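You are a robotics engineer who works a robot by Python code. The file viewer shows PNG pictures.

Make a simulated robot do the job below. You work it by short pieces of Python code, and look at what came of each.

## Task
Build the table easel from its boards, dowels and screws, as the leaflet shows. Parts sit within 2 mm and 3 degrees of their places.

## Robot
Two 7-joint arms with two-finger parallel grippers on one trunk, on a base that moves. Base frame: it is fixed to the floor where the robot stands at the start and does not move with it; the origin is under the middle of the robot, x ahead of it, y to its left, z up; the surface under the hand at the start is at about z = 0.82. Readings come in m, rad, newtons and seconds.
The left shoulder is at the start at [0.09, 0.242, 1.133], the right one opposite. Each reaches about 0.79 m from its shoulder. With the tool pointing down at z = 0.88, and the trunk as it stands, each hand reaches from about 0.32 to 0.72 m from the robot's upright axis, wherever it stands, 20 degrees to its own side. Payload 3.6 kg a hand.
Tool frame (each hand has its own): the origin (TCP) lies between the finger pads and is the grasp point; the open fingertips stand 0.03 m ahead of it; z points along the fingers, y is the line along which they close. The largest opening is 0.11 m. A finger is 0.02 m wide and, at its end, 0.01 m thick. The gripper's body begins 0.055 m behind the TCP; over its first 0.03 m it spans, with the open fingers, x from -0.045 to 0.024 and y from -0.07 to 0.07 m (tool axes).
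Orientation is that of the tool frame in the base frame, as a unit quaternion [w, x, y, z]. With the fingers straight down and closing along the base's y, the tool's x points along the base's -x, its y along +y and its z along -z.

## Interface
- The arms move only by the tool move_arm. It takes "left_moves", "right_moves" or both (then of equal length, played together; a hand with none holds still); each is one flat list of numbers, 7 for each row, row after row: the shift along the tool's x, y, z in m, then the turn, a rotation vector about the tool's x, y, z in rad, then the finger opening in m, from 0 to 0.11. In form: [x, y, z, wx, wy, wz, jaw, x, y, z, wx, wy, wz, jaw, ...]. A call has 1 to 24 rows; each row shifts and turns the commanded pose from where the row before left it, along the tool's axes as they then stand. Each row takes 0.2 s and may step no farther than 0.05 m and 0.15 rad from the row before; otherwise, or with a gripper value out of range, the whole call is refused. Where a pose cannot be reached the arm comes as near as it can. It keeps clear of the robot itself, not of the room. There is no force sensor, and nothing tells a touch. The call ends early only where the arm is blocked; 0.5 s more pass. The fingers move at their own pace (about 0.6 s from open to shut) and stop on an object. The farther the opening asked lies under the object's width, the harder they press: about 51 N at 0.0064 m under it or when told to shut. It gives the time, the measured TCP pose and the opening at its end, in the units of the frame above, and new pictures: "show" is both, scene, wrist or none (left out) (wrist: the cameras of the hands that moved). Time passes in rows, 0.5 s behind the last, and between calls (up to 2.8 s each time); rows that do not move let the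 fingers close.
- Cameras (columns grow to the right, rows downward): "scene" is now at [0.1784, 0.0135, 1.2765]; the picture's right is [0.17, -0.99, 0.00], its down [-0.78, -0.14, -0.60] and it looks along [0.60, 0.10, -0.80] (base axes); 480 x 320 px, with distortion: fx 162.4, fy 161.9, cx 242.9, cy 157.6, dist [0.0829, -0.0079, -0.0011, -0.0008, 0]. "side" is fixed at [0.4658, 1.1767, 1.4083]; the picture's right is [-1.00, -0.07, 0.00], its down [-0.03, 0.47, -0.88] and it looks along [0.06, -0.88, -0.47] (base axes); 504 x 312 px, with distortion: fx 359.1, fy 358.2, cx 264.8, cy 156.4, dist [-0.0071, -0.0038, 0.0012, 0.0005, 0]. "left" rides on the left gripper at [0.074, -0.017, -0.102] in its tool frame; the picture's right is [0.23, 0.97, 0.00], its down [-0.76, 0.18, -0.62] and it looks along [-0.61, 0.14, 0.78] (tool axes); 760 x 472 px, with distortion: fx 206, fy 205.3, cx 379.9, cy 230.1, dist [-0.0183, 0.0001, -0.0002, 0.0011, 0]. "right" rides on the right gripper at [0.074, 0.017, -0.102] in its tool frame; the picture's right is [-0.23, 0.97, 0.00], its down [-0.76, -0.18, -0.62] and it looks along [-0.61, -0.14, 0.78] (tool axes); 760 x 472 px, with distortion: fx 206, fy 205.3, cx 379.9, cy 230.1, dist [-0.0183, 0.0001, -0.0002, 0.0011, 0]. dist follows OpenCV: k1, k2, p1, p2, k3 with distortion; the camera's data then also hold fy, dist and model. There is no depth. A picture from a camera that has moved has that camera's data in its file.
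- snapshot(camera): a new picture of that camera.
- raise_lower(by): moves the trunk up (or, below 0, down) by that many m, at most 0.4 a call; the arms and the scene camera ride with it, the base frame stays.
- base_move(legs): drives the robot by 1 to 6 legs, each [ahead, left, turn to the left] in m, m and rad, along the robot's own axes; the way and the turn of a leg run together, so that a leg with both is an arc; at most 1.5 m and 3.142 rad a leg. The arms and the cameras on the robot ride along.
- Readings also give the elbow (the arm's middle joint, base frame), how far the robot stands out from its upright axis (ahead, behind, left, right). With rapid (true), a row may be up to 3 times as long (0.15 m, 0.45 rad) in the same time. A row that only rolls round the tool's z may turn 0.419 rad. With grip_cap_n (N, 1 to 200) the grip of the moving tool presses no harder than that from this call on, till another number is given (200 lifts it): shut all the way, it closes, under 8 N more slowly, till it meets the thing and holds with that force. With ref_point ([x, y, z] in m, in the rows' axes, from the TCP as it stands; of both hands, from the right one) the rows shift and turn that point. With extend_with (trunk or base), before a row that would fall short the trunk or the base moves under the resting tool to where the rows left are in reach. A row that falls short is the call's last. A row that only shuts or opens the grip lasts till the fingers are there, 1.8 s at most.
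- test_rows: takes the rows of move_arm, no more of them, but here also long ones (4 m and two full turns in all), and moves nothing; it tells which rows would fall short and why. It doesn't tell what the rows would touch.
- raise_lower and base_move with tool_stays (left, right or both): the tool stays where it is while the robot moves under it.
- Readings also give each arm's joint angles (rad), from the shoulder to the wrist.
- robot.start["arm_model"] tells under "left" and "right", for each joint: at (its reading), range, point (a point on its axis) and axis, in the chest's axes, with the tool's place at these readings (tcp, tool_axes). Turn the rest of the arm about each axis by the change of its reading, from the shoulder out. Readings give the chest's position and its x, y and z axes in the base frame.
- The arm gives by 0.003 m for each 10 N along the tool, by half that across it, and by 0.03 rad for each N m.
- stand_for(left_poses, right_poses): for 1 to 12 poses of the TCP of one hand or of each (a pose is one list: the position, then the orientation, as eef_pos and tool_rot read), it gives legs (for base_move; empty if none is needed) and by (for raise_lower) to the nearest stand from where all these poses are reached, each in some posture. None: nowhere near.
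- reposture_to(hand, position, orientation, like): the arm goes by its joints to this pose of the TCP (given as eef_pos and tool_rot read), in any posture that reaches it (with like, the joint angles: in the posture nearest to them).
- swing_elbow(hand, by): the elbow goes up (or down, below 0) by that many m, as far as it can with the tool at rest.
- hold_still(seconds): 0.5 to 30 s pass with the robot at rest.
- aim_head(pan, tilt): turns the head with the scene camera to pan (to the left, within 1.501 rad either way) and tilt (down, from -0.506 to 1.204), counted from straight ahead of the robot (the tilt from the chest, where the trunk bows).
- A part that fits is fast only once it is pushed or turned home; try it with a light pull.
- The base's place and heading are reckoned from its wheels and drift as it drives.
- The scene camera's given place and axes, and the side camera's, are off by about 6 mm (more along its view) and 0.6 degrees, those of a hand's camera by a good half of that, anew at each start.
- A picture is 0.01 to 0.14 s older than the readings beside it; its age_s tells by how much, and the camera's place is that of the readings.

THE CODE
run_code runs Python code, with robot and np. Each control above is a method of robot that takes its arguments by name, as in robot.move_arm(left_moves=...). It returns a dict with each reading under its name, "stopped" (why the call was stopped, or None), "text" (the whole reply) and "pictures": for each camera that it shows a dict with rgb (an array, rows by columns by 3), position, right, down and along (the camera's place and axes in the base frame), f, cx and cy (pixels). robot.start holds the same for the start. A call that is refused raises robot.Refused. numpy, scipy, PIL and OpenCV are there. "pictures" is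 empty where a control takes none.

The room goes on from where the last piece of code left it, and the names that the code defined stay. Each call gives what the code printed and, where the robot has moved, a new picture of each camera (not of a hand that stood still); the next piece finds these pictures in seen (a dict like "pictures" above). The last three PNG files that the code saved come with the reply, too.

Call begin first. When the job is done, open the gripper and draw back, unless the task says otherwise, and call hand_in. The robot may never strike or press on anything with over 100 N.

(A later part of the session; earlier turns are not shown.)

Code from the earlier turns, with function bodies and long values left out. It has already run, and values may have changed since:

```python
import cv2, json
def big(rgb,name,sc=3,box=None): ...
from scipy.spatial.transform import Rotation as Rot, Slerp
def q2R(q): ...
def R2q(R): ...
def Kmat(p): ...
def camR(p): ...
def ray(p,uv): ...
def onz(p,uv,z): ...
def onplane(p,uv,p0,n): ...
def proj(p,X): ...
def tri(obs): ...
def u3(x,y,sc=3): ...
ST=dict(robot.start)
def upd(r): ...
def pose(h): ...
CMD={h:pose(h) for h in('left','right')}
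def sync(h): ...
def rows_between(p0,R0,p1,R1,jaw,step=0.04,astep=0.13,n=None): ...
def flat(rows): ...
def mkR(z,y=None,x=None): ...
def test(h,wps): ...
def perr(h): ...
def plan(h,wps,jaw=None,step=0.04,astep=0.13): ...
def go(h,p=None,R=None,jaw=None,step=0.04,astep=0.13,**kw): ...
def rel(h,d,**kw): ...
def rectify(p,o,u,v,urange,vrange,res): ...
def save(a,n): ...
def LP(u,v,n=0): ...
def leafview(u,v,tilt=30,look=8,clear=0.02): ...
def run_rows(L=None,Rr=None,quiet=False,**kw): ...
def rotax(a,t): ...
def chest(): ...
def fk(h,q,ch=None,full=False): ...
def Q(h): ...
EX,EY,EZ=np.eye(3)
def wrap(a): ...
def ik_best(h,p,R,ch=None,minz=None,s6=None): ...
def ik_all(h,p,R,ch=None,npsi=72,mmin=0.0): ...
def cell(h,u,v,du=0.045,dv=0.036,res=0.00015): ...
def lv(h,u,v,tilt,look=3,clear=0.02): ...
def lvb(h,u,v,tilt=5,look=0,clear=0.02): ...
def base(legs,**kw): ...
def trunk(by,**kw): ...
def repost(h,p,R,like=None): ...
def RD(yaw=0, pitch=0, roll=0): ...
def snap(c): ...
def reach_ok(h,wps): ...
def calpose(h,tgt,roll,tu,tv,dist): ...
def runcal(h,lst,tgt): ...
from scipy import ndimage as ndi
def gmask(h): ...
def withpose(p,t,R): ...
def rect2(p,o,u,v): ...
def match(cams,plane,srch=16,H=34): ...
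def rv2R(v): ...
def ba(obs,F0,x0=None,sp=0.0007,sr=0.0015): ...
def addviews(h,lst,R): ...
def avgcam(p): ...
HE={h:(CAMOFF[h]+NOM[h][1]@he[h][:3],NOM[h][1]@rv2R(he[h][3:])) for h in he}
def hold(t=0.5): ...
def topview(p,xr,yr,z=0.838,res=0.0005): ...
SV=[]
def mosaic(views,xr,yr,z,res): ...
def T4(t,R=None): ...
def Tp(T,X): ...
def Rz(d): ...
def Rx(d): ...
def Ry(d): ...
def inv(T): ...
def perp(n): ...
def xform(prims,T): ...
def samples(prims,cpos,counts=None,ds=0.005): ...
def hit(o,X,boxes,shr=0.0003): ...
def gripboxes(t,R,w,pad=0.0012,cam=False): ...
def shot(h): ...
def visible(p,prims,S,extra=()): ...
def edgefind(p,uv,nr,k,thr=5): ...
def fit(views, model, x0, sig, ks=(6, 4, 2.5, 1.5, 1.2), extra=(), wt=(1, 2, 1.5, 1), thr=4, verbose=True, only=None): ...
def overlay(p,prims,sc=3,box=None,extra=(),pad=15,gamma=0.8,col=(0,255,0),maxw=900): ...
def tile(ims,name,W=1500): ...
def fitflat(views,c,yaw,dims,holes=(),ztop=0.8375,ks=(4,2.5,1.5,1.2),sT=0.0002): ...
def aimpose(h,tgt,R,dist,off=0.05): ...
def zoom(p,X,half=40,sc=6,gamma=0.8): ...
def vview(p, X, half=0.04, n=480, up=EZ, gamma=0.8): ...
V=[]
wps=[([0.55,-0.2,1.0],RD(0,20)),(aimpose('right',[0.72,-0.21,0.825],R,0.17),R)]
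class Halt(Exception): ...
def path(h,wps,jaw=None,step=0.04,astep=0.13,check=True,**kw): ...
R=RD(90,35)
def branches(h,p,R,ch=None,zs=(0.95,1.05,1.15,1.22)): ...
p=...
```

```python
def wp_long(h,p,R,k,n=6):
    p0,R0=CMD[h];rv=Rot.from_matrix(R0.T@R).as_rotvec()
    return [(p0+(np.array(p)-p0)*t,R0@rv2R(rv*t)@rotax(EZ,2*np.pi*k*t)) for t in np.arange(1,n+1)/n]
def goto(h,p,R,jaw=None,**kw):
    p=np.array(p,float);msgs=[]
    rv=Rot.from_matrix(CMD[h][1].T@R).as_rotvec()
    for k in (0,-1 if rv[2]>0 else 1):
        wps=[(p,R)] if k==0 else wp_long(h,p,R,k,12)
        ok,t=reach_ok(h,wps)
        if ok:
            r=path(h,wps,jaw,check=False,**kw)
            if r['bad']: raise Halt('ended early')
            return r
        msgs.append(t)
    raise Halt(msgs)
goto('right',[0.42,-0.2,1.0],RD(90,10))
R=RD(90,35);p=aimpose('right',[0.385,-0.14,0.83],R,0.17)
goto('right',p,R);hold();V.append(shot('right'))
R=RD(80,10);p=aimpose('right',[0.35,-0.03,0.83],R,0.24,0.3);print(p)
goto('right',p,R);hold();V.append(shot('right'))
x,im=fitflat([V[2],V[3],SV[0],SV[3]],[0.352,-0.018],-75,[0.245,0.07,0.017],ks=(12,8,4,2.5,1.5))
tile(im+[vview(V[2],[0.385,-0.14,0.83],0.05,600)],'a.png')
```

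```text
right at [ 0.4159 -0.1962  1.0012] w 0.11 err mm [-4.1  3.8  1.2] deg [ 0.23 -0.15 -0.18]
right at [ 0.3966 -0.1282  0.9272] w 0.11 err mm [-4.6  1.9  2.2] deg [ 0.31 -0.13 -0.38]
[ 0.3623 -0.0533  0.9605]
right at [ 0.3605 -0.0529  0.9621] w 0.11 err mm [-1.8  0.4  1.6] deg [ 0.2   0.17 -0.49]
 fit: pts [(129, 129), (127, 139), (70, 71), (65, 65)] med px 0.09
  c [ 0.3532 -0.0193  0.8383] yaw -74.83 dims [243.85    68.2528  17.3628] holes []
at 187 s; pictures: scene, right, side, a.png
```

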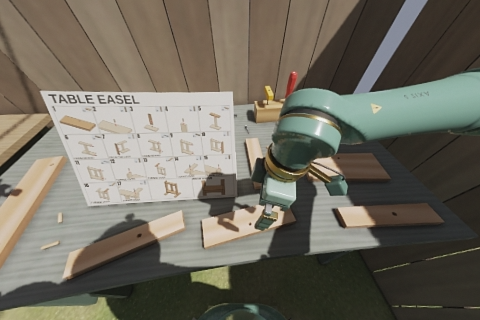

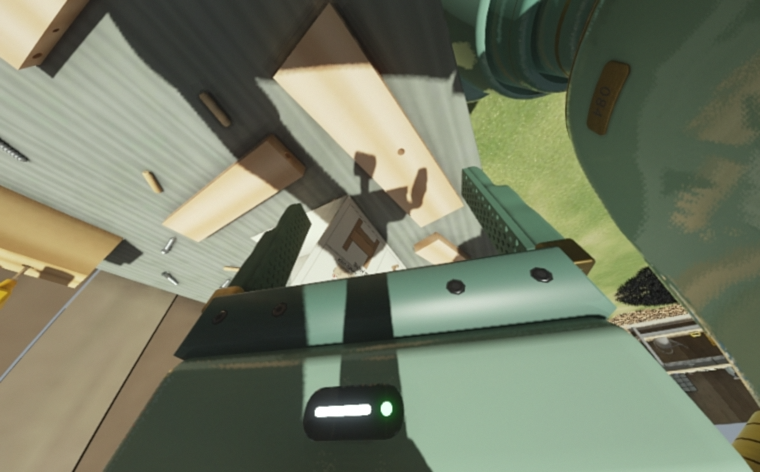

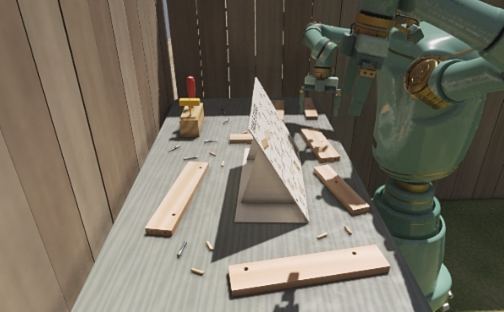

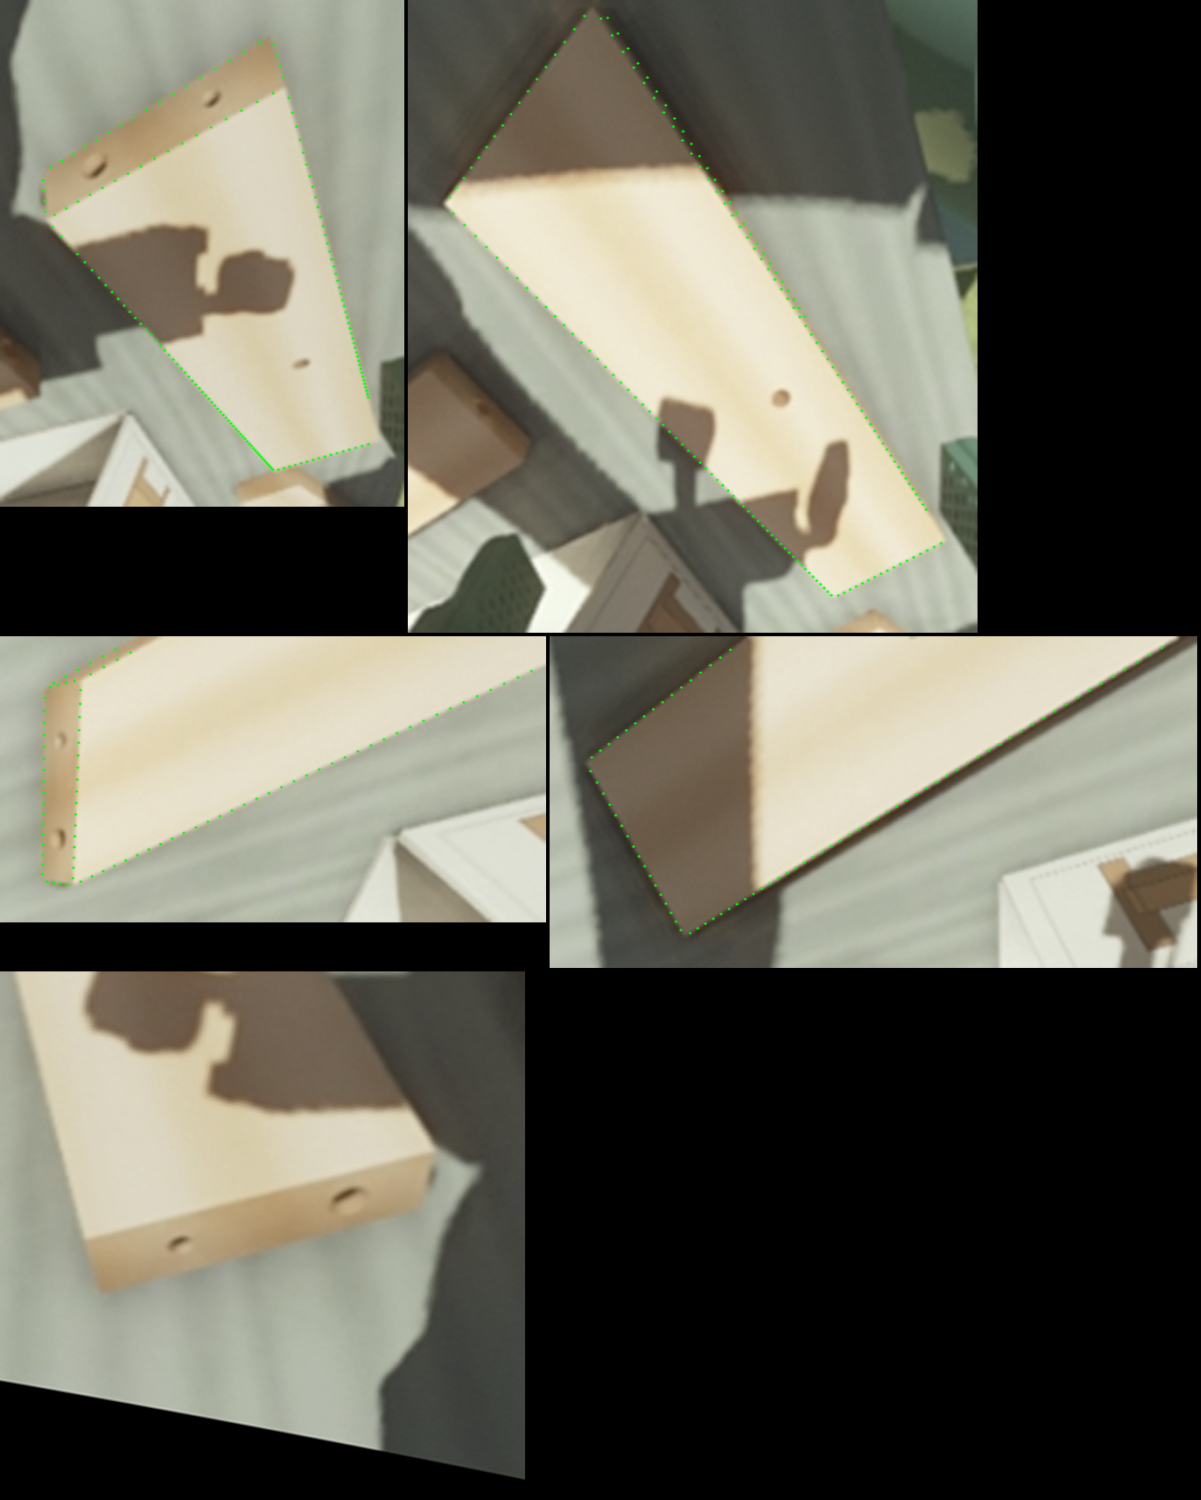

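```python
x,im=fitflat([V[2],V[3],SV[0],SV[3]],[0.3532,-0.0193],-74.83,[0.2445,0.069,0.017],[('top',0,-0.011,0.004),(1,0.02,0,0.004),(1,-0.018,0,0.0025)],ks=(5,3,2,1.5))
tile(im[:2],'a.png')
def tpose(h):
    p=dict(snap(h));p['tcp']=pose(h);p['h']=h;return avgcam(p)
def terr(h):
    t,R=tpose(h);return ((t-CMD[h][0])*1000).round(1),np.degrees(Rot.from_matrix(R@CMD[h][1].T).as_rotvec()).round(2)
print(terr('right'))
for tgt in ([0.45,-0.25,0.98],[0.55,-0.2,0.95],[0.42,-0.15,0.95]):
    go('right',tgt,RD(180 if tgt[0]!=0.45 else 130,0),quiet=True);print(tgt,terr('right'),ST['chest position'])
    for t in (0.5,1,2):
        hold(t);print('   ',terr('right'),ST['chest position'])
    run_rows(Rr=[[0,0,0,0,0,0,0.11]]*3,quiet=True);print('  zero rows',terr('right'),ST['chest position'])
```

```text
fit: pts [(186, 188), (146, 159), (107, 110), (65, 65)] med px 0.11
  c [ 0.3532 -0.0193  0.8383] yaw -74.82 dims [243.8755  68.2542  17.3708] holes [[0.1, -11.0, 3.6], [18.3, -0.8, 3.4], [-18.0, 0.9, 1.3]]
(array([-1.8,  0.9,  2.5]), array([ 0.18,  0.2 , -0.52]))
[0.45, -0.25, 0.98] (array([-5.9,  4.2,  0.1]), array([ 0.61,  0.26, -0.19])) [0.0717, -0.0009, 1.1417]
    (array([-5.6,  4.2, -0.7]), array([ 0.51,  0.31, -0.24])) [0.0717, -0.0009, 1.1417]
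    (array([-5.6,  4.2, -0.7]), array([ 0.52,  0.31, -0.25])) [0.0717, -0.0009, 1.1417]
    (array([-5.6,  4.2, -0.7]), array([ 0.52,  0.31, -0.24])) [0.0717, -0.0009, 1.1417]
  zero rows (array([-5.6,  4.2, -0.7]), array([ 0.52,  0.31, -0.25])) [0.0717, -0.0009, 1.1417]
[0.55, -0.2, 0.95] (array([-3.6,  1.3, -0.3]), array([ 0.19,  0.08, -0.14])) [0.0696, -0.0006, 1.1461]
    (array([-3.4,  1.9,  0.3]), array([ 0.13, -0.06, -0.3 ])) [0.0697, -0.0005, 1.1461]
    (array([-3.4,  1.9,  0.2]), array([ 0.13, -0.06, -0.32])) [0.0698, -0.0005, 1.1461]
    (array([-3.4,  1.9,  0.3]), array([ 0.13, -0.06, -0.32])) [0.0698, -0.0005, 1.1461]
  zero rows (array([-3.4,  1.9,  0.3]), array([ 0.13, -0.06, -0.32])) [0.0698, -0.0005, 1.1461]
[0.42, -0.15, 0.95] (array([-4.6,  4.1, -0.3]), array([ 0.05, -0.17, -0.37])) [0.0722, -0.0014, 1.1391]
    (array([-4.7,  4.6, -0.6]), array([ 0.16, -0.02, -0.37])) [0.0722, -0.0014, 1.1391]
    (array([-4.8,  4.6, -0.6]), array([ 0.12, -0.02, -0.36])) [0.0721, -0.0014, 1.1391]
    (array([-4.8,  4.6, -0.6]), array([ 0.12, -0.02, -0.36])) [0.0721, -0.0014, 1.1391]
  zero rows (array([-4.8,  4.6, -0.6]), array([ 0.12, -0.02, -0.36])) [0.0721, -0.0014, 1.1391]
at 205 s; pictures: scene, right, side, a.png
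```

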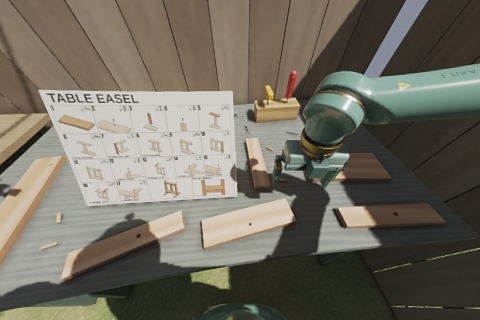

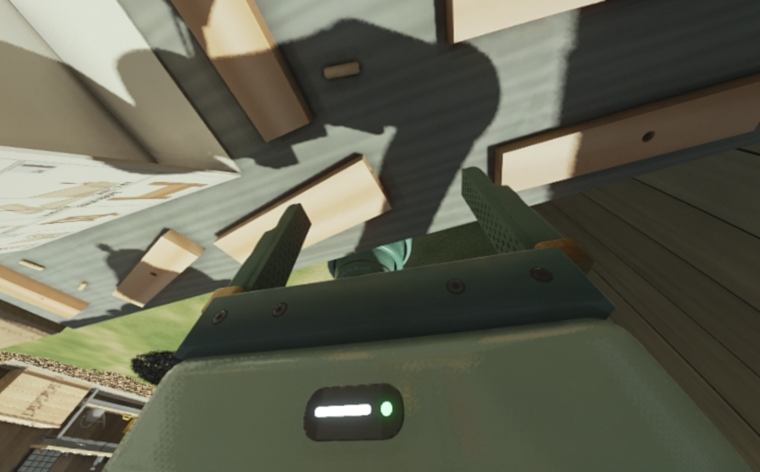

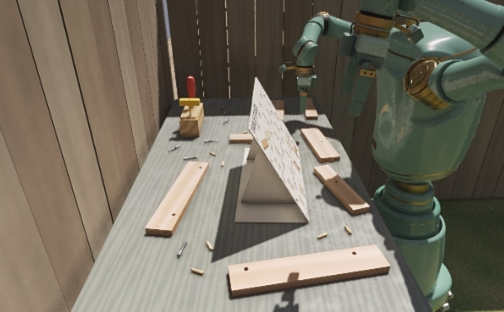

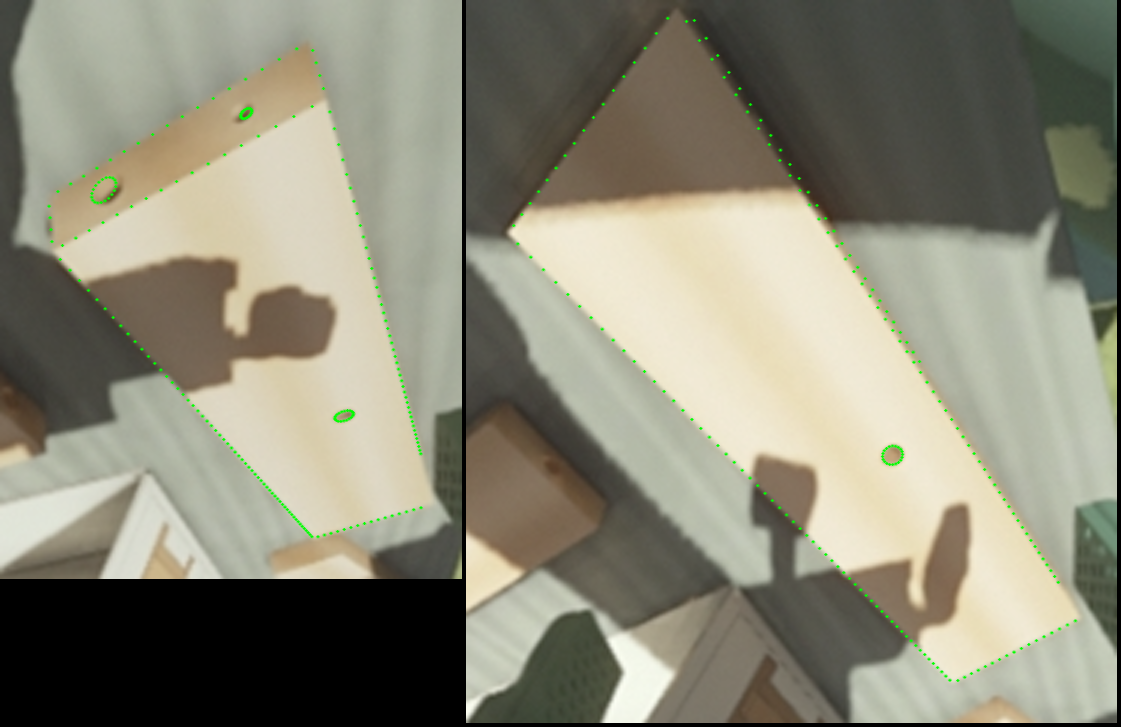

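```python
def resync(h): CMD[h]=tpose(h)
resync('right')
goto('right',[0.42,-0.3,1.1],RD(180,0),quiet=True)
resync('left');print(Q('left'))
b=ik_best('left',[0.38,0.42,1.1],RD(0,0),s6=1,minz=1.1);print(b)
repost('left',[0.38,0.42,1.1],RD(0,0),b[1])
SL=[]
for pp,R in [([0.36,0.3,0.97],RD(0,0)),([0.36,0.6,0.97],RD(0,0)),([0.52,0.62,1.0],RD(0,5)),([0.68,0.6,1.02],RD(-20,20))]:
    try:
        r=goto('left',pp,R);hold();SL.append(shot('left'));print(ST['left_elbow'],Q('left'))
    except Halt as e: print(e)
save(mosaic(SL,(0.15,1.0),(0.0,0.9),0.8375,0.0007),'a.png')
```

```text
[ 0.723  2.021 -0.065  1.794  2.843 -2.213  0.962]
(0.2695740297793874, array([ 2.5049,  1.4543, -1.8546,  2.009 , -2.2989,  2.5303,  2.7324]), array([0.1451, 0.5464, 1.1776]), np.float64(1.2217304763960302))
left repost None {} [ 2.182  1.461 -1.522  2.014 -2.375  2.595  2.691] err [-2.   0.5 -0.3] [ 0.11 -0.11 -0.11]
left at [0.3609 0.3018 0.9697] w 0.11 err mm [ 0.9  1.8 -0.3] deg [ 0.11  0.   -0.11]
[0.212, 0.5165, 1.0361] [ 0.892  1.115 -0.445  2.393 -2.782  2.738  3.03 ]
left at [0.3614 0.6021 0.9695] w 0.11 err mm [ 1.4  2.1 -0.5] deg [-0.11  0.    0.  ]
[0.0837, 0.551, 1.0873] [-0.424  1.363  0.892  1.658 -2.585  2.33   2.204]
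left at [0.5197 0.6198 1.0027] w 0.11 err mm [-0.3 -0.2  2.7] deg [-0.11  0.07 -0.  ]
[0.2385, 0.5106, 1.2068] [-0.747  2.042  0.681  0.941 -1.648  1.679  2.332]
['left hand would fall short: row 2 (row 2: joint 1 at its end (1 is at the shoulder); short by 0.08 m and 0.209 rad; no clear posture reaches the last pose from here; it does with the base 0.071 m ahead and 0.071 to the left; with extend_with the robot looks for a place from which the rows are in reach)', 'left hand would fall short: row 5, 6, 7, 8, 9, 10, 11, 12, 13, 14, 15, 16, 17, 18, 19, 20, 21, 22, 23, 24 (row 5: joint 2, 7 at its end (1 is at the shoulder); short by 0.004 m and 0.122 rad; no clear posture reaches the last pose from here; it does with the base 0.071 m ahead and 0.071 to the left; with extend_with the robot looks for a place from which the rows are in reach)']
at 221 s; pictures: scene, right, left, side, a.png
```

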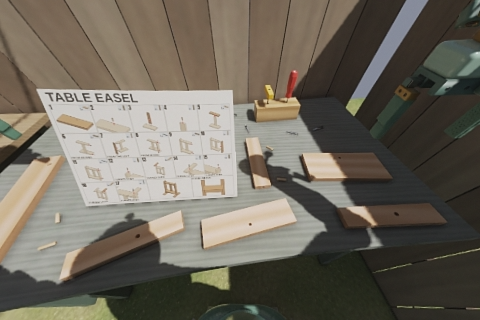

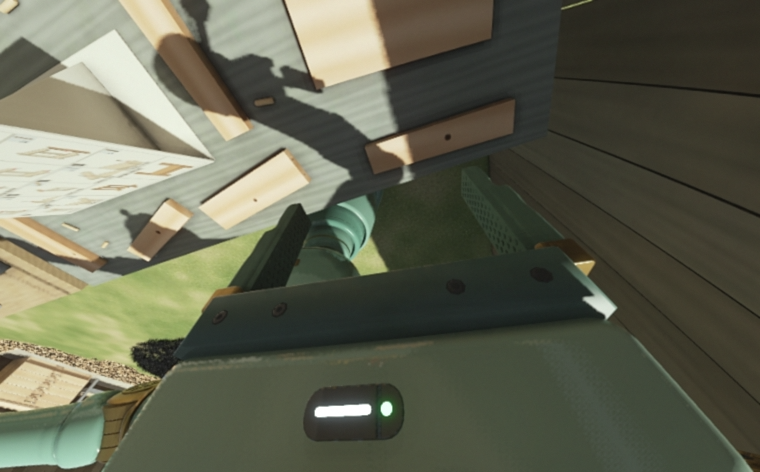

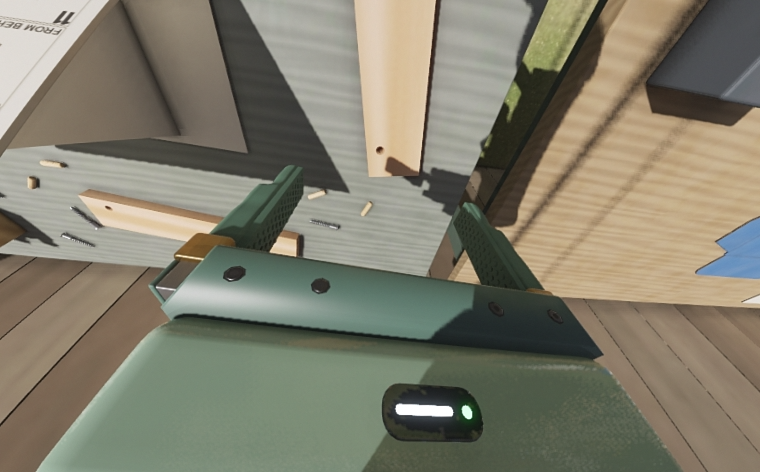

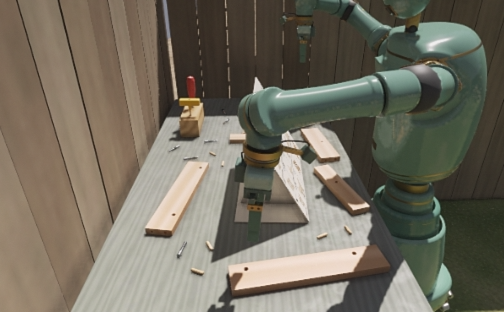

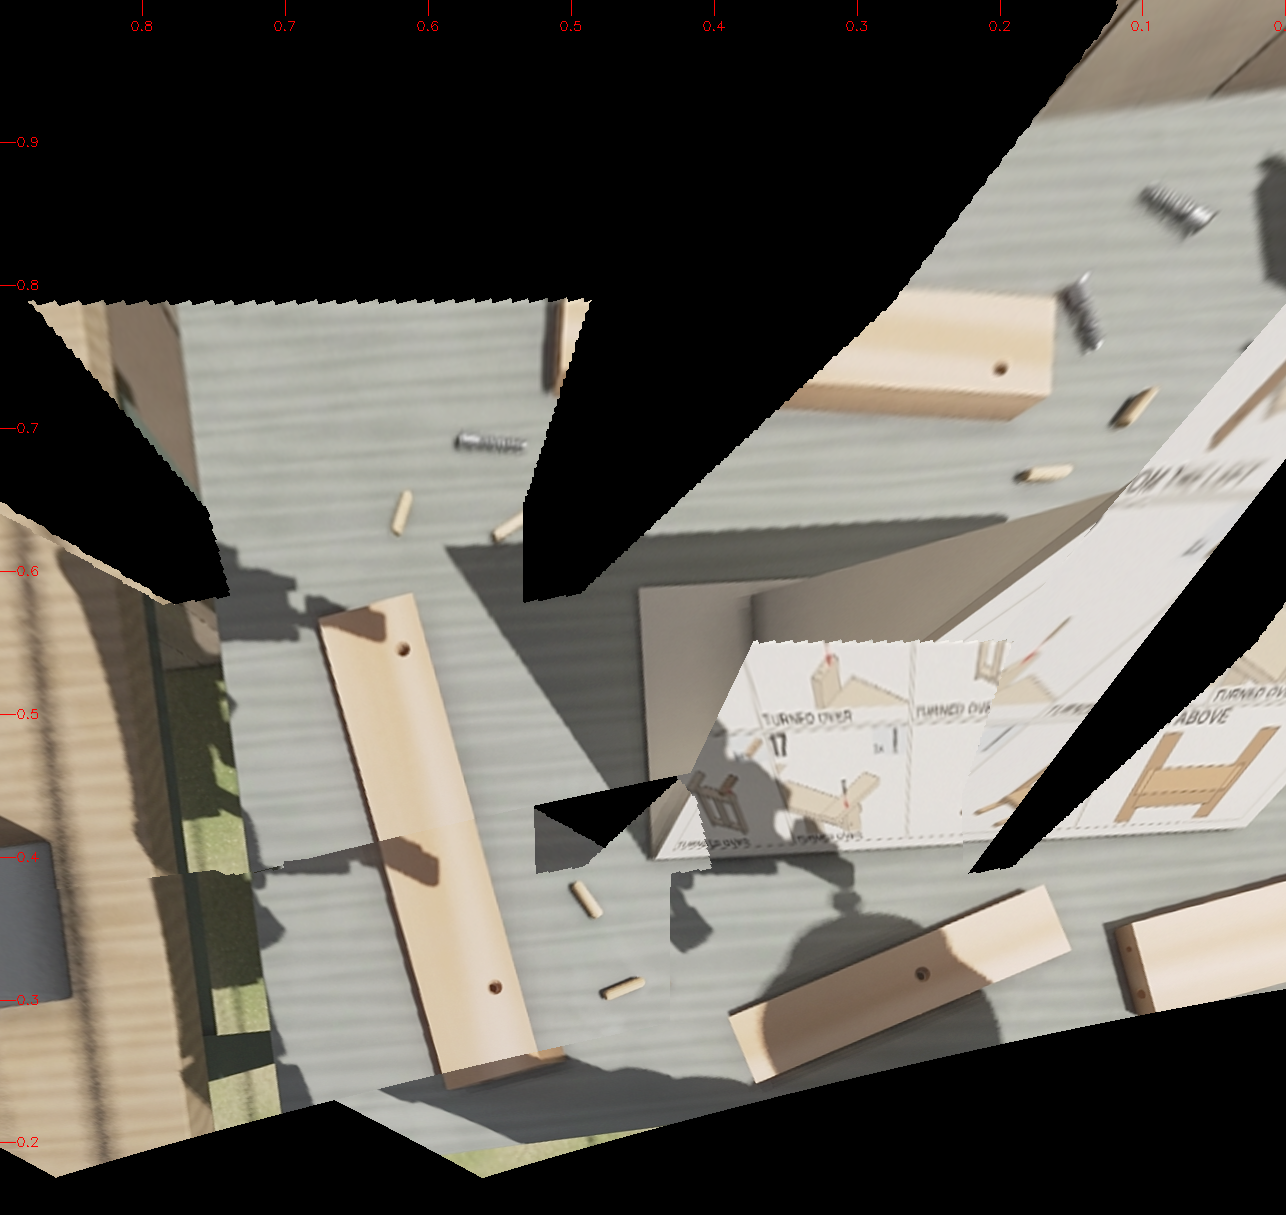

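```python
goto('left',[0.42,0.6,1.0],RD(0,10),quiet=True)
R=RD(14,40);p=aimpose('left',[0.247,0.555,0.83],R,0.17);print(p)
try:
    goto('left',p,R);hold();SL.append(shot('left'))
except Halt as e: print(e)
x,im=fitflat(SL[1:],[0.411,0.598],14.5,[0.34,0.068,0.017],[('top',0.135,-0.018,0.005),('top',-0.11,-0.018,0.005)],ks=(8,5,3,2,1.5))
x2,im2=fitflat(SL[:2],[0.311,0.27],-68,[0.24,0.05,0.017],[('top',0.017,0,0.005)],ks=(8,5,3,2,1.5))
tile(im+im2[:1]+[vview(SL[-1],[0.247,0.555,0.83],0.05,600)],'a.png')
```

```text
[0.2421 0.5744 0.9249]
left at [0.2414 0.5757 0.9231] w 0.11 err mm [-0.7  1.3 -1.8] deg [0.11 0.08 0.1 ]
 fit: pts [(128, 128), (97, 97), (212, 221)] med px 0.14
  c [0.4106 0.599  0.8389] yaw 15.34 dims [342.2768  68.2737  17.2849] holes [[134.8, -17.5, 4.7], [-109.6, -17.1, 5.2]]
 fit: pts [(132, 132), (60, 60)] med px 0.13
  c [0.3117 0.2704 0.8382] yaw -67.11 dims [239.0675  49.9443  17.251 ] holes [[17.7, 0.1, 4.8]]
at 224 s; pictures: scene, left, side, a.png
```

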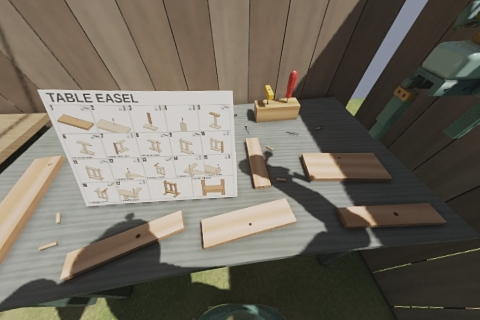

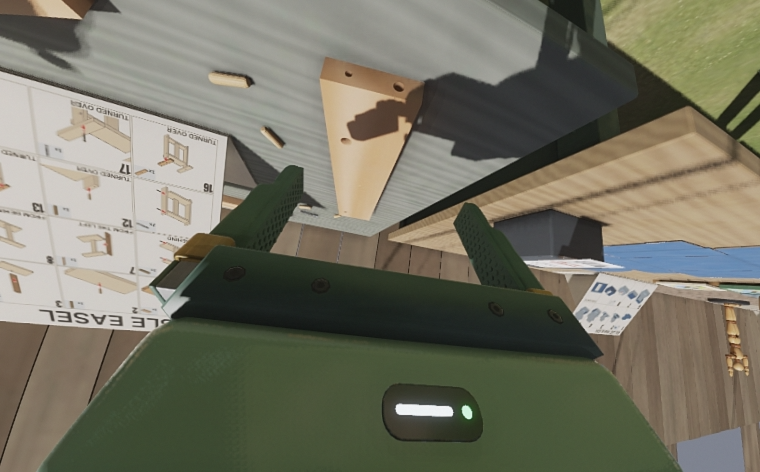

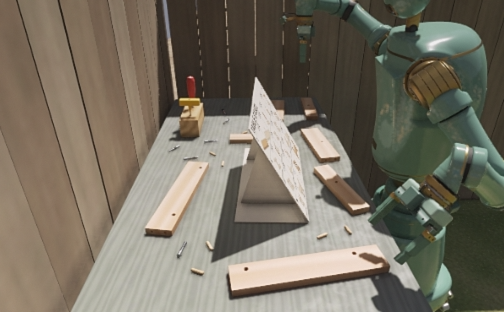

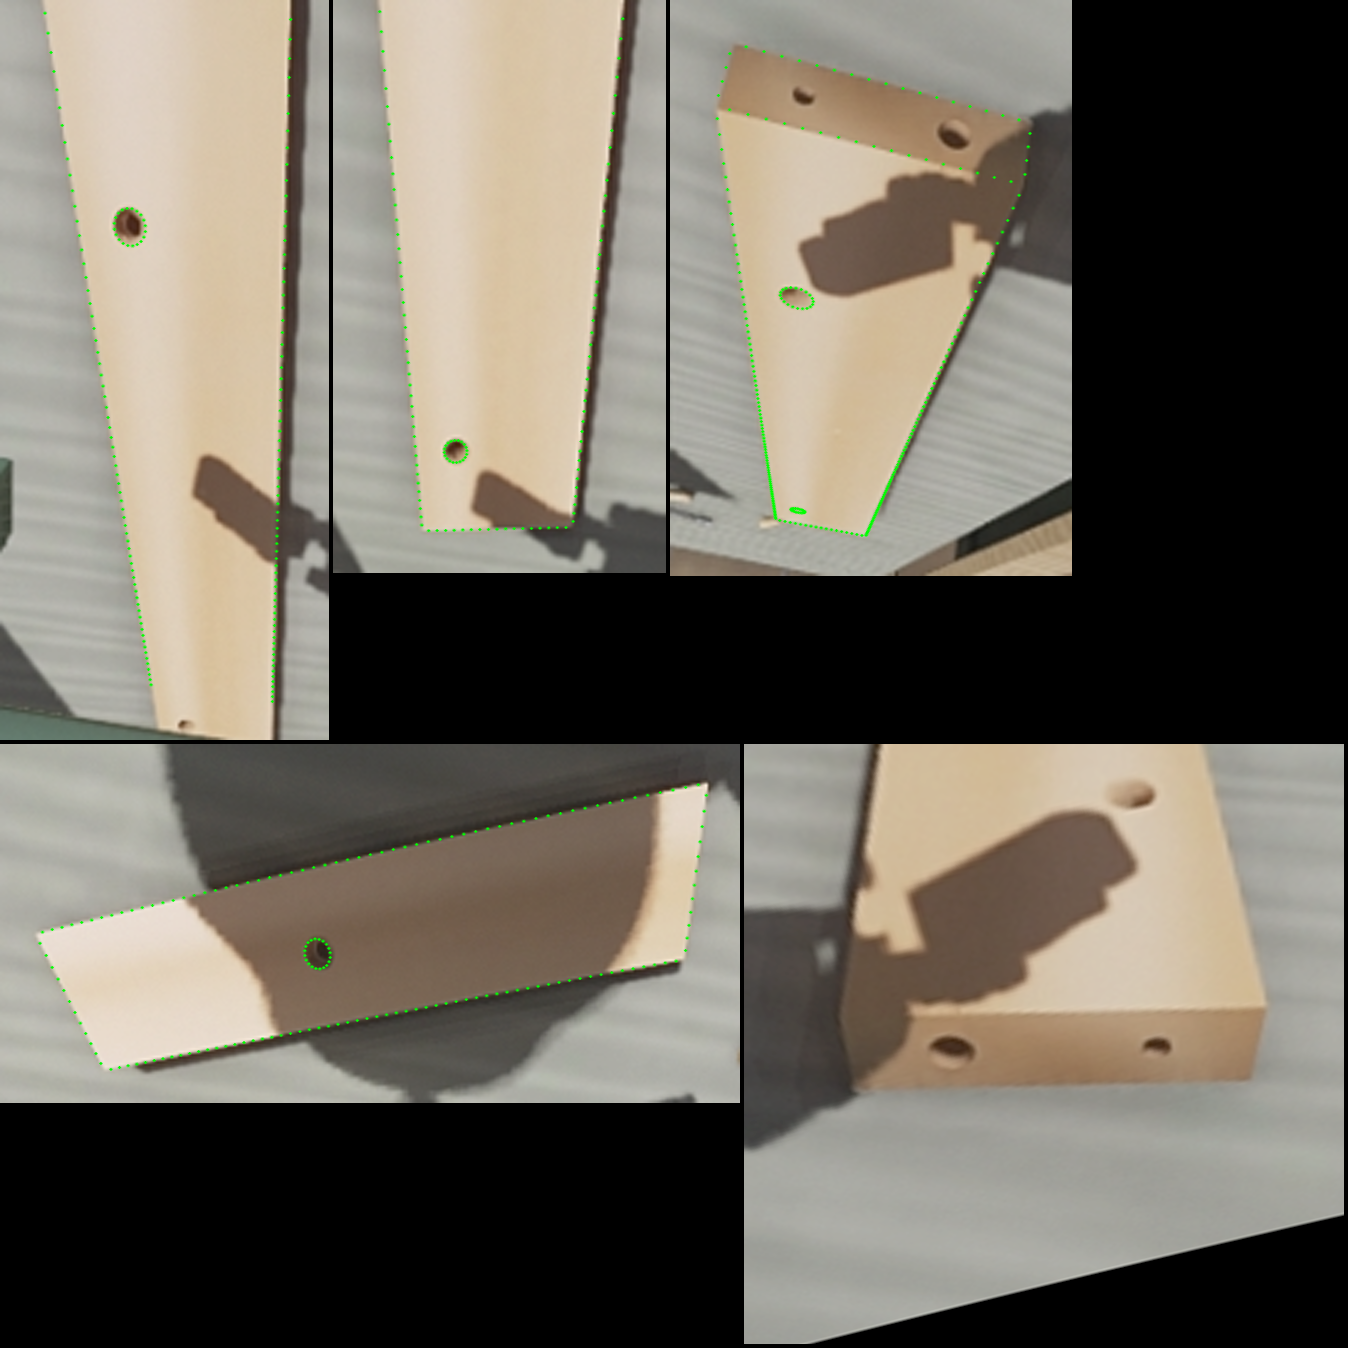

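```python
print(Q('left'), ST['left_elbow'])
path('left',[([0.27,0.57,1.03],RD(14,30)),([0.32,0.45,1.05],RD(0,10))])
P0=robot.start['pictures']['side']
for uv in [(1135,200),(1125,330),(1120,440),(1130,490),(1160,560),(1140,680),(1118,600)]:
    print(uv,onplane(P0,u3(*uv),[0,0,0],EY))
# look back at the belly with the right hand
goto('right',[0.45,-0.25,1.0],RD(150,25));hold();B1=shot('right')
goto('right',[0.36,-0.36,0.98],RD(100,30));hold();B2=shot('right')
tile([B1['rgb'],B2['rgb']],'a.png',1600)
print(robot.stand_for(right_poses=[[0.84,-0.115,0.96]+R2q(RD(-90+7))])['text'])
print(robot.stand_for(left_poses=[[0.765,0.45,0.855]+R2q(RD(90))])['text'])
```

```text
[-0.468  0.422  1.339  2.244 -2.541  1.841  2.3  ] [-0.0691, 0.394, 0.9153]
left at [0.3239 0.4495 1.0496] w 0.11 err mm [ 3.9 -0.5 -0.4] deg [ 0.12 -0.1  -0.1 ]
(1135, 200) [0.1793 0.     1.122 ]
(1125, 330) [0.1691 0.     0.9739]
(1120, 440) [0.1554 0.     0.8344]
(1130, 490) [0.1339 0.     0.7666]
(1160, 560) [0.0822 0.     0.667 ]
(1140, 680) [0.0787 0.     0.4748]
(1118, 600) [0.1258 0.     0.6035]
right at [ 0.4481 -0.2492  1.0009] w 0.11 err mm [-1.9  0.8  0.9] deg [-0.06  0.24  0.  ]
right at [ 0.3643 -0.3621  0.9823] w 0.11 err mm [ 4.3 -2.1  2.3] deg [0.46 0.01 0.16]
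legs: [[0.15, -0.075, 0.0], [0.0, 0.0, 1.047]]
by: 0.0
legs: [[0.15, 0.225, 0.0], [0.0, 0.0, -0.524]]
by: 0.1
at 231 s; pictures: scene, right, left, side, a.png
```

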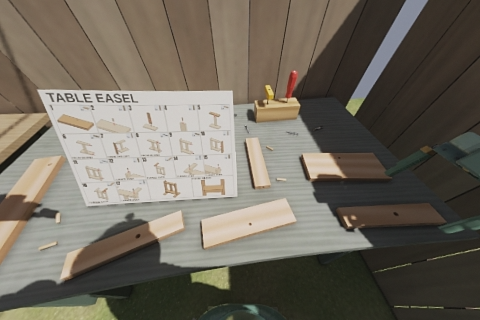

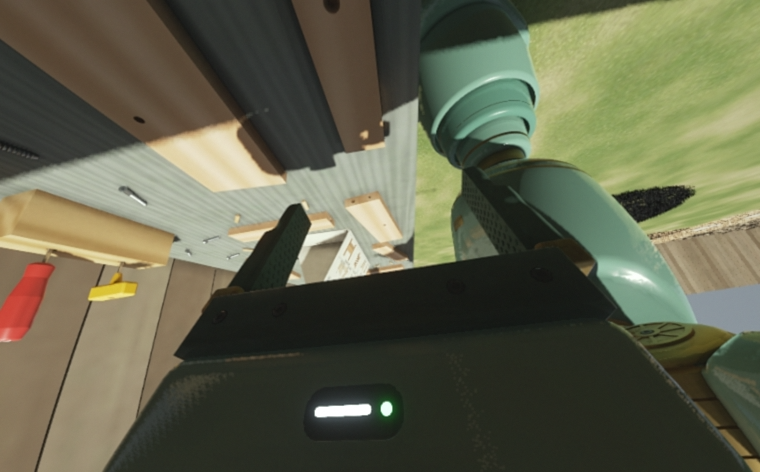

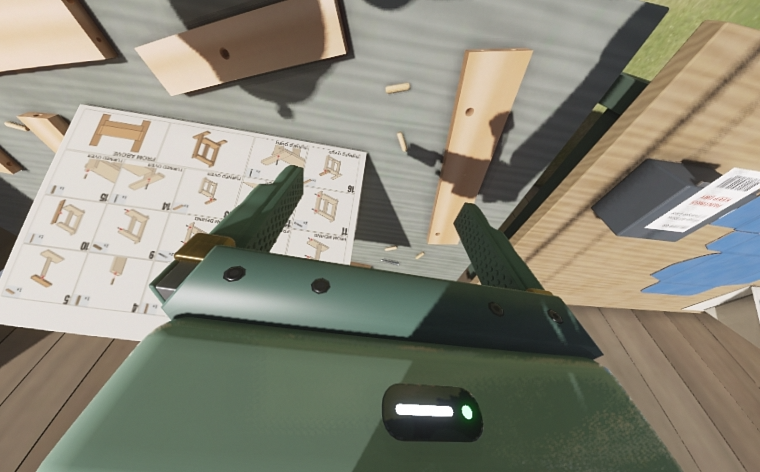

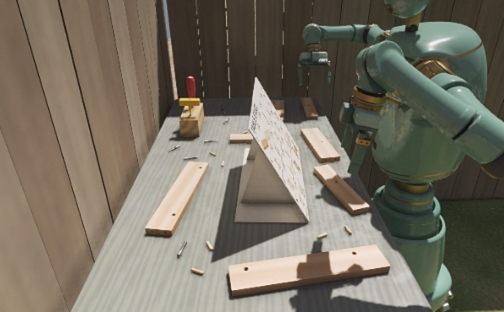

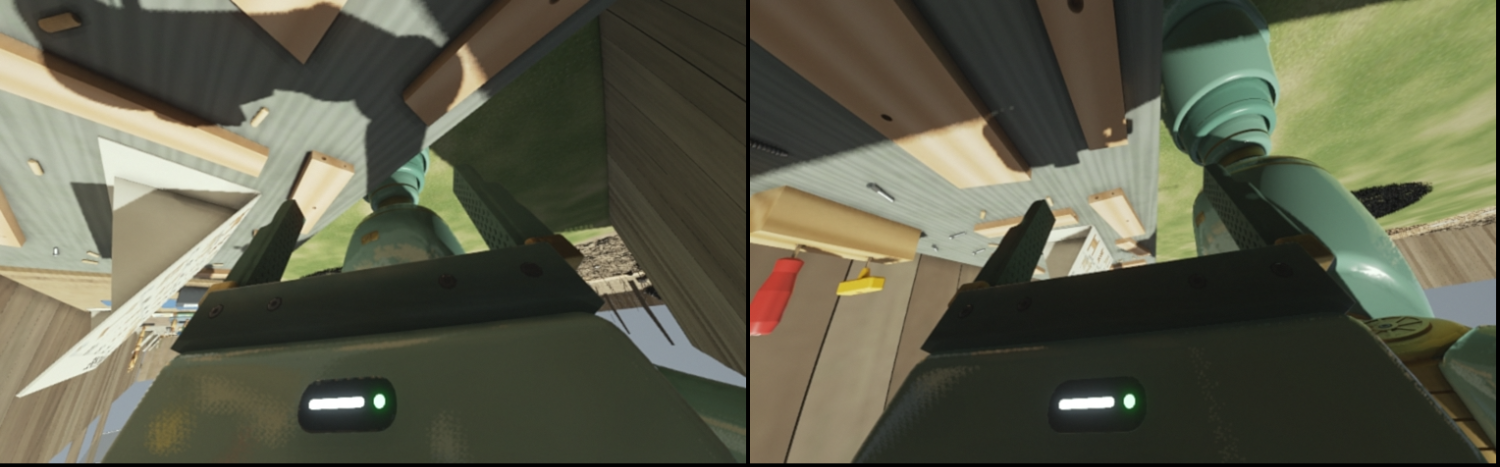

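```python
ims=[]
for p in (V[1],SL[-1]):
    t,R=p['T']
    for sg in(1,-1):
        o=t+R[:,1]*sg*0.055
        im=rectify(p,o,R[:,0],R[:,2],(-0.02,0.02),(-0.03,0.04),0.00011);im=np.ascontiguousarray((255*(im/255.)**0.6).astype(np.uint8))
        for xx in(-0.01,0.01): cv2.line(im,(int((xx+.02)/.00011),0),(int((xx+.02)/.00011),640),(255,0,0))
        cv2.line(im,(0,int(.01/.00011)),(400,int(.01/.00011)),(255,0,0));ims.append(im)
tile(ims,'a.png')
```

```text
at 231 s; pictures: a.png
```

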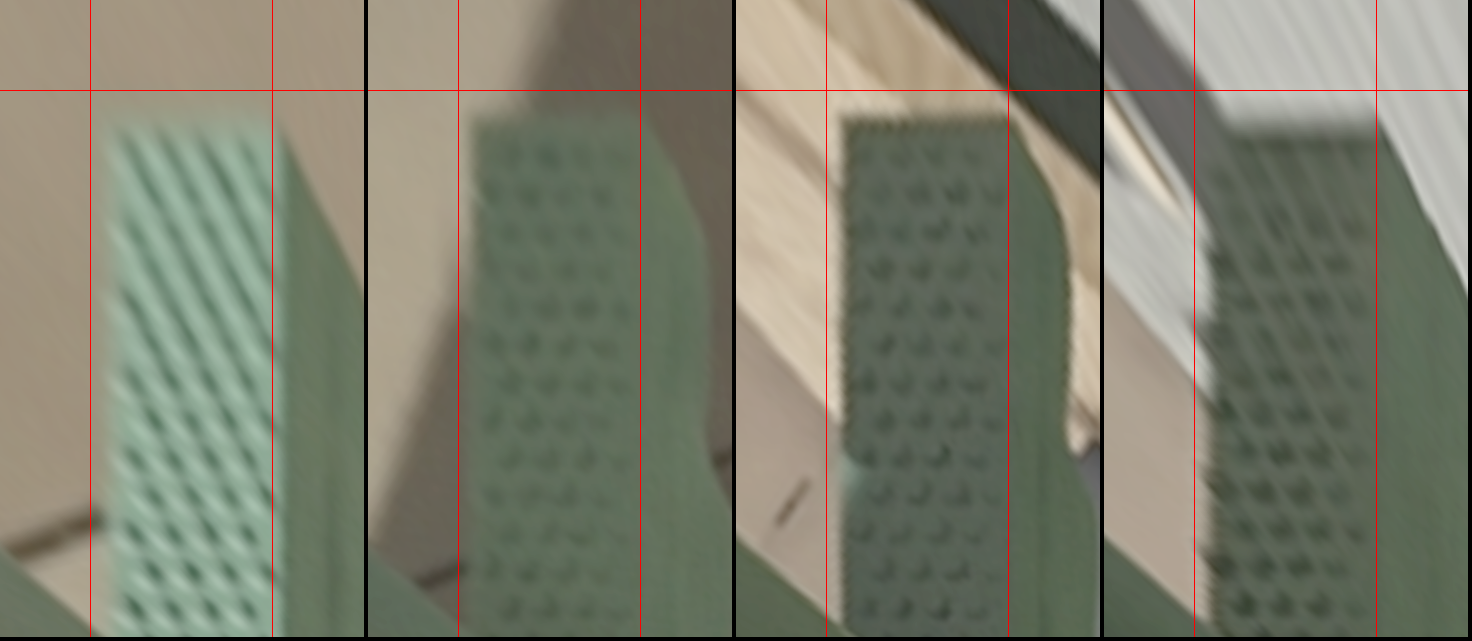

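```python
def fine(h,p,R,tol=0.0008,atol=0.3,n=3,jaw=None,quiet=False,step=0.04):
    p=np.array(p,float)
    goto(h,p,R,jaw,quiet=True,step=step)
    for i in range(n):
        t,Rm=tpose(h);e=np.linalg.norm(t-p);a=np.degrees(np.linalg.norm(Rot.from_matrix(Rm.T@R).as_rotvec()))
        if e<tol and a<atol:break
        if i==n-1:break
        CMD[h]=(t,Rm);go(h,p,R,quiet=True,check=False)
    if not quiet: print(h,'fine err',((t-p)*1000).round(1),'%.2f deg'%a,'iters',i)
    return t,Rm
goto('right',[0.5,-0.2,0.98],RD(180,0),jaw=0.0,quiet=True)
fine('right',[0.55,-0.16,0.858],RD(180,0))
for k in range(13):
    rel('right',[0,0,-0.001],quiet=True,check=False);t,R=tpose('right');f_=fk('right',Q('right'))[0]
    print('%.4f'%CMD['right'][0][2],t,f_,ST['right_width'])
    if t[2]-CMD['right'][0][2]>0.005:break
rel('right',[0,0,0.05])
```

```text
right fine err [ 0.2 -0.2  0.1] 0.44 deg iters 2
0.8570 [ 0.5495 -0.1613  0.8575] [ 0.5501 -0.1614  0.8574] 0.0
0.8560 [ 0.5494 -0.1607  0.8566] [ 0.5499 -0.1618  0.8574] 0.0
0.8550 [ 0.5506 -0.1629  0.8549] [ 0.5502 -0.1622  0.856 ] 0.0
0.8540 [ 0.5488 -0.1624  0.8539] [ 0.5496 -0.1623  0.8551] 0.0
0.8530 [ 0.5492 -0.1631  0.854 ] [ 0.5492 -0.1625  0.8545] 0.0
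0.8520 [ 0.5495 -0.1621  0.8522] [ 0.5485 -0.162   0.8527] 0.0
0.8510 [ 0.5491 -0.1614  0.851 ] [ 0.5491 -0.1615  0.8523] 0.0
0.8500 [ 0.5493 -0.1618  0.851 ] [ 0.5486 -0.1623  0.8513] 0.0
0.8490 [ 0.5495 -0.1617  0.8506] [ 0.5485 -0.1625  0.8508] 0.0
0.8480 [ 0.5495 -0.1617  0.8506] [ 0.5488 -0.1627  0.8508] 0.0
0.8470 [ 0.5495 -0.1617  0.8506] [ 0.5484 -0.1623  0.851 ] 0.0
0.8460 [ 0.5488 -0.1619  0.8509] [ 0.5486 -0.1619  0.851 ] 0.0
0.8450 [ 0.5488 -0.1619  0.8509] [ 0.5483 -0.1629  0.8504] 0.0
right at [ 0.5493 -0.1628  0.8953] w 0.0 err mm [-0.7 -2.8  0.3] deg [ 0.11 -0.    0.11]
at 243 s; pictures: scene, right, side
```

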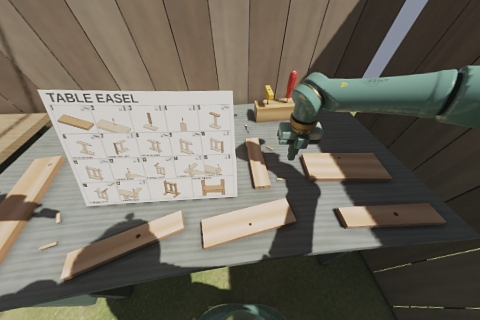

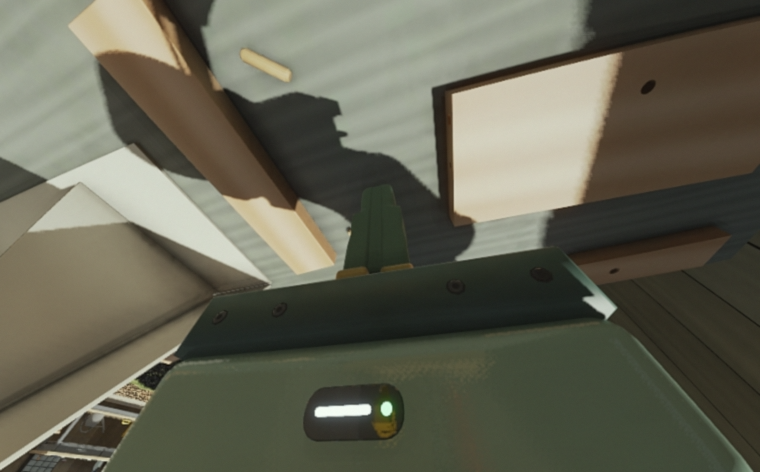

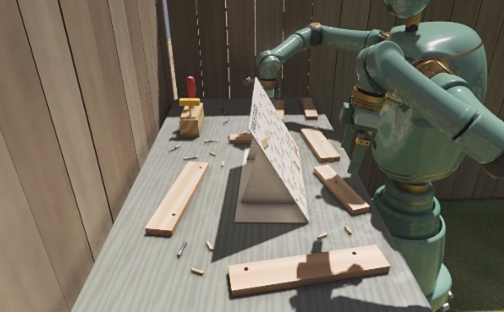

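```python
ZT=0.8207
def dirv(yaw): return np.array([np.cos(np.radians(yaw)),np.sin(np.radians(yaw)),0])
def fit_lying(views,c,yaw,L=0.03,r=0.004,free=False,ks=(6,4,2.5,1.5,1.2)):
    def model(x,iv):
        cc=np.array([x[0],x[1],ZT+r+x[5]]);d=dirv(x[2]);return [('cyl',cc-d*x[3]/2,cc+d*x[3]/2,x[4])]
    x=fit(views,model,[c[0],c[1],yaw,L,r,0],[.01,.01,15,.003 if free else .0003,.001 if free else .0001,.0005 if free else .0001],ks=ks)
    print('  lying',x);return x,[overlay(p,model(x,0),sc=8,pad=10) for p in views]
goto('right',[0.53,-0.13,0.90],RD(180,0),jaw=0.04,quiet=True);A=shot('right')
goto('right',[0.5,-0.15,0.90],RD(100,0),quiet=True);A2=shot('right')
x,im=fit_lying([A,A2],[0.487,-0.128],88,free=True,ks=(10,6,4,2.5,1.5,1.2))
tile(im,'a.png')
```

```text
fit: pts [(16, 38), (24, 38)] med px 0.31
  lying [ 0.4857 -0.1317 85.2735  0.0298  0.0026  0.0006]
at 247 s; pictures: scene, right, side, a.png
```

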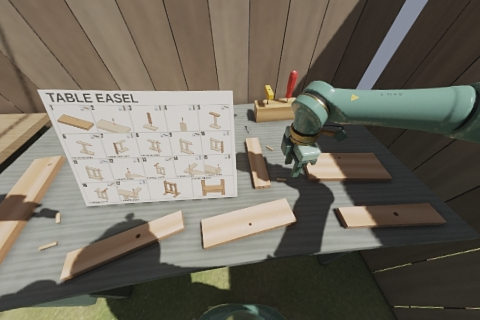

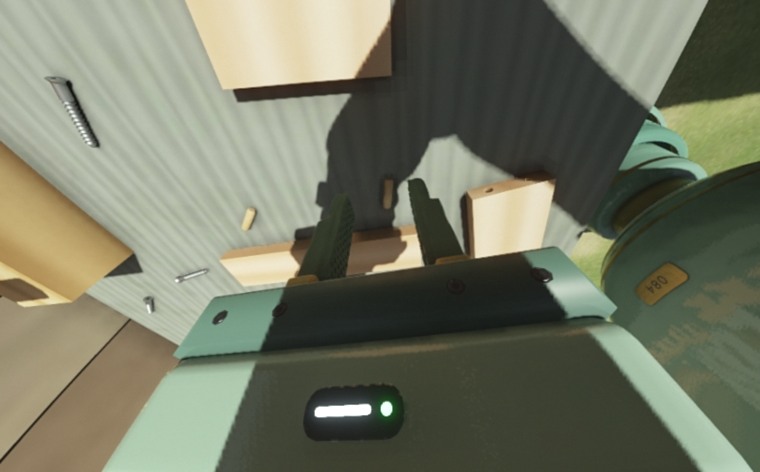

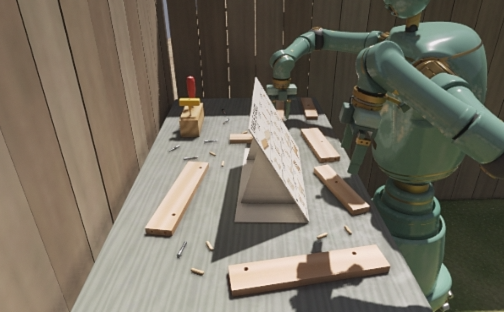

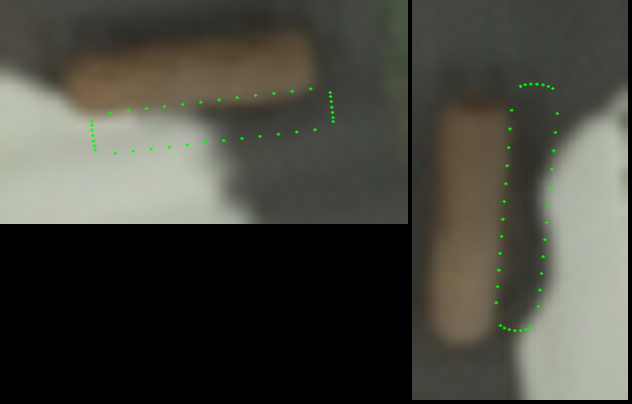

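```python
def woodness(a):
    a=np.asarray(a).astype(np.float32)+8;return np.log(a[...,0]/(0.5*a[...,1]+0.5*a[...,2]))
def find_dowel(p,c,half=0.04,res=0.0003,thr=0.07):
    a=topview(p,(c[0]-half,c[0]+half),(c[1]-half,c[1]+half),ZT+0.004,res);w=cv2.GaussianBlur(woodness(a),(0,0),1.5);m=w>np.median(w)+thr
    lab,n=ndi.label(m);best=None
    for i in range(1,n+1):
        v,u=np.nonzero(lab==i);ar=len(u)*res*res*1e6
        if not 110<ar<520:continue
        X=np.stack([c[0]+half-v*res,c[1]+half-u*res],1);mu=X.mean(0);d=np.linalg.norm(mu-np.array(c[:2]))
        ev,evec=np.linalg.eigh(np.cov(X.T))
        if best is None or d<best[0]:best=(d,mu,np.degrees(np.arctan2(evec[1,1],evec[0,1]))%180,ar)
    return best and best[1:]
for p in(A,A2):print(find_dowel(p,[0.487,-0.128]))
c,yw,_=find_dowel(A,[0.487,-0.128])
x,im=fit_lying([A,A2],c,yw,free=True,ks=(2.5,1.5,1.2));tile(im,'a.png')
```

```text
(array([ 0.4938, -0.1286]), np.float64(75.27925280266966), 453.4199999999999)
(array([ 0.4924, -0.1292]), np.float64(85.05529504204453), 394.37999999999994)
 fit: pts [(24, 38), (30, 38)] med px 0.20
  lying [ 0.4926 -0.1273 84.537   0.031   0.0038 -0.0001]
at 247 s; pictures: a.png
```

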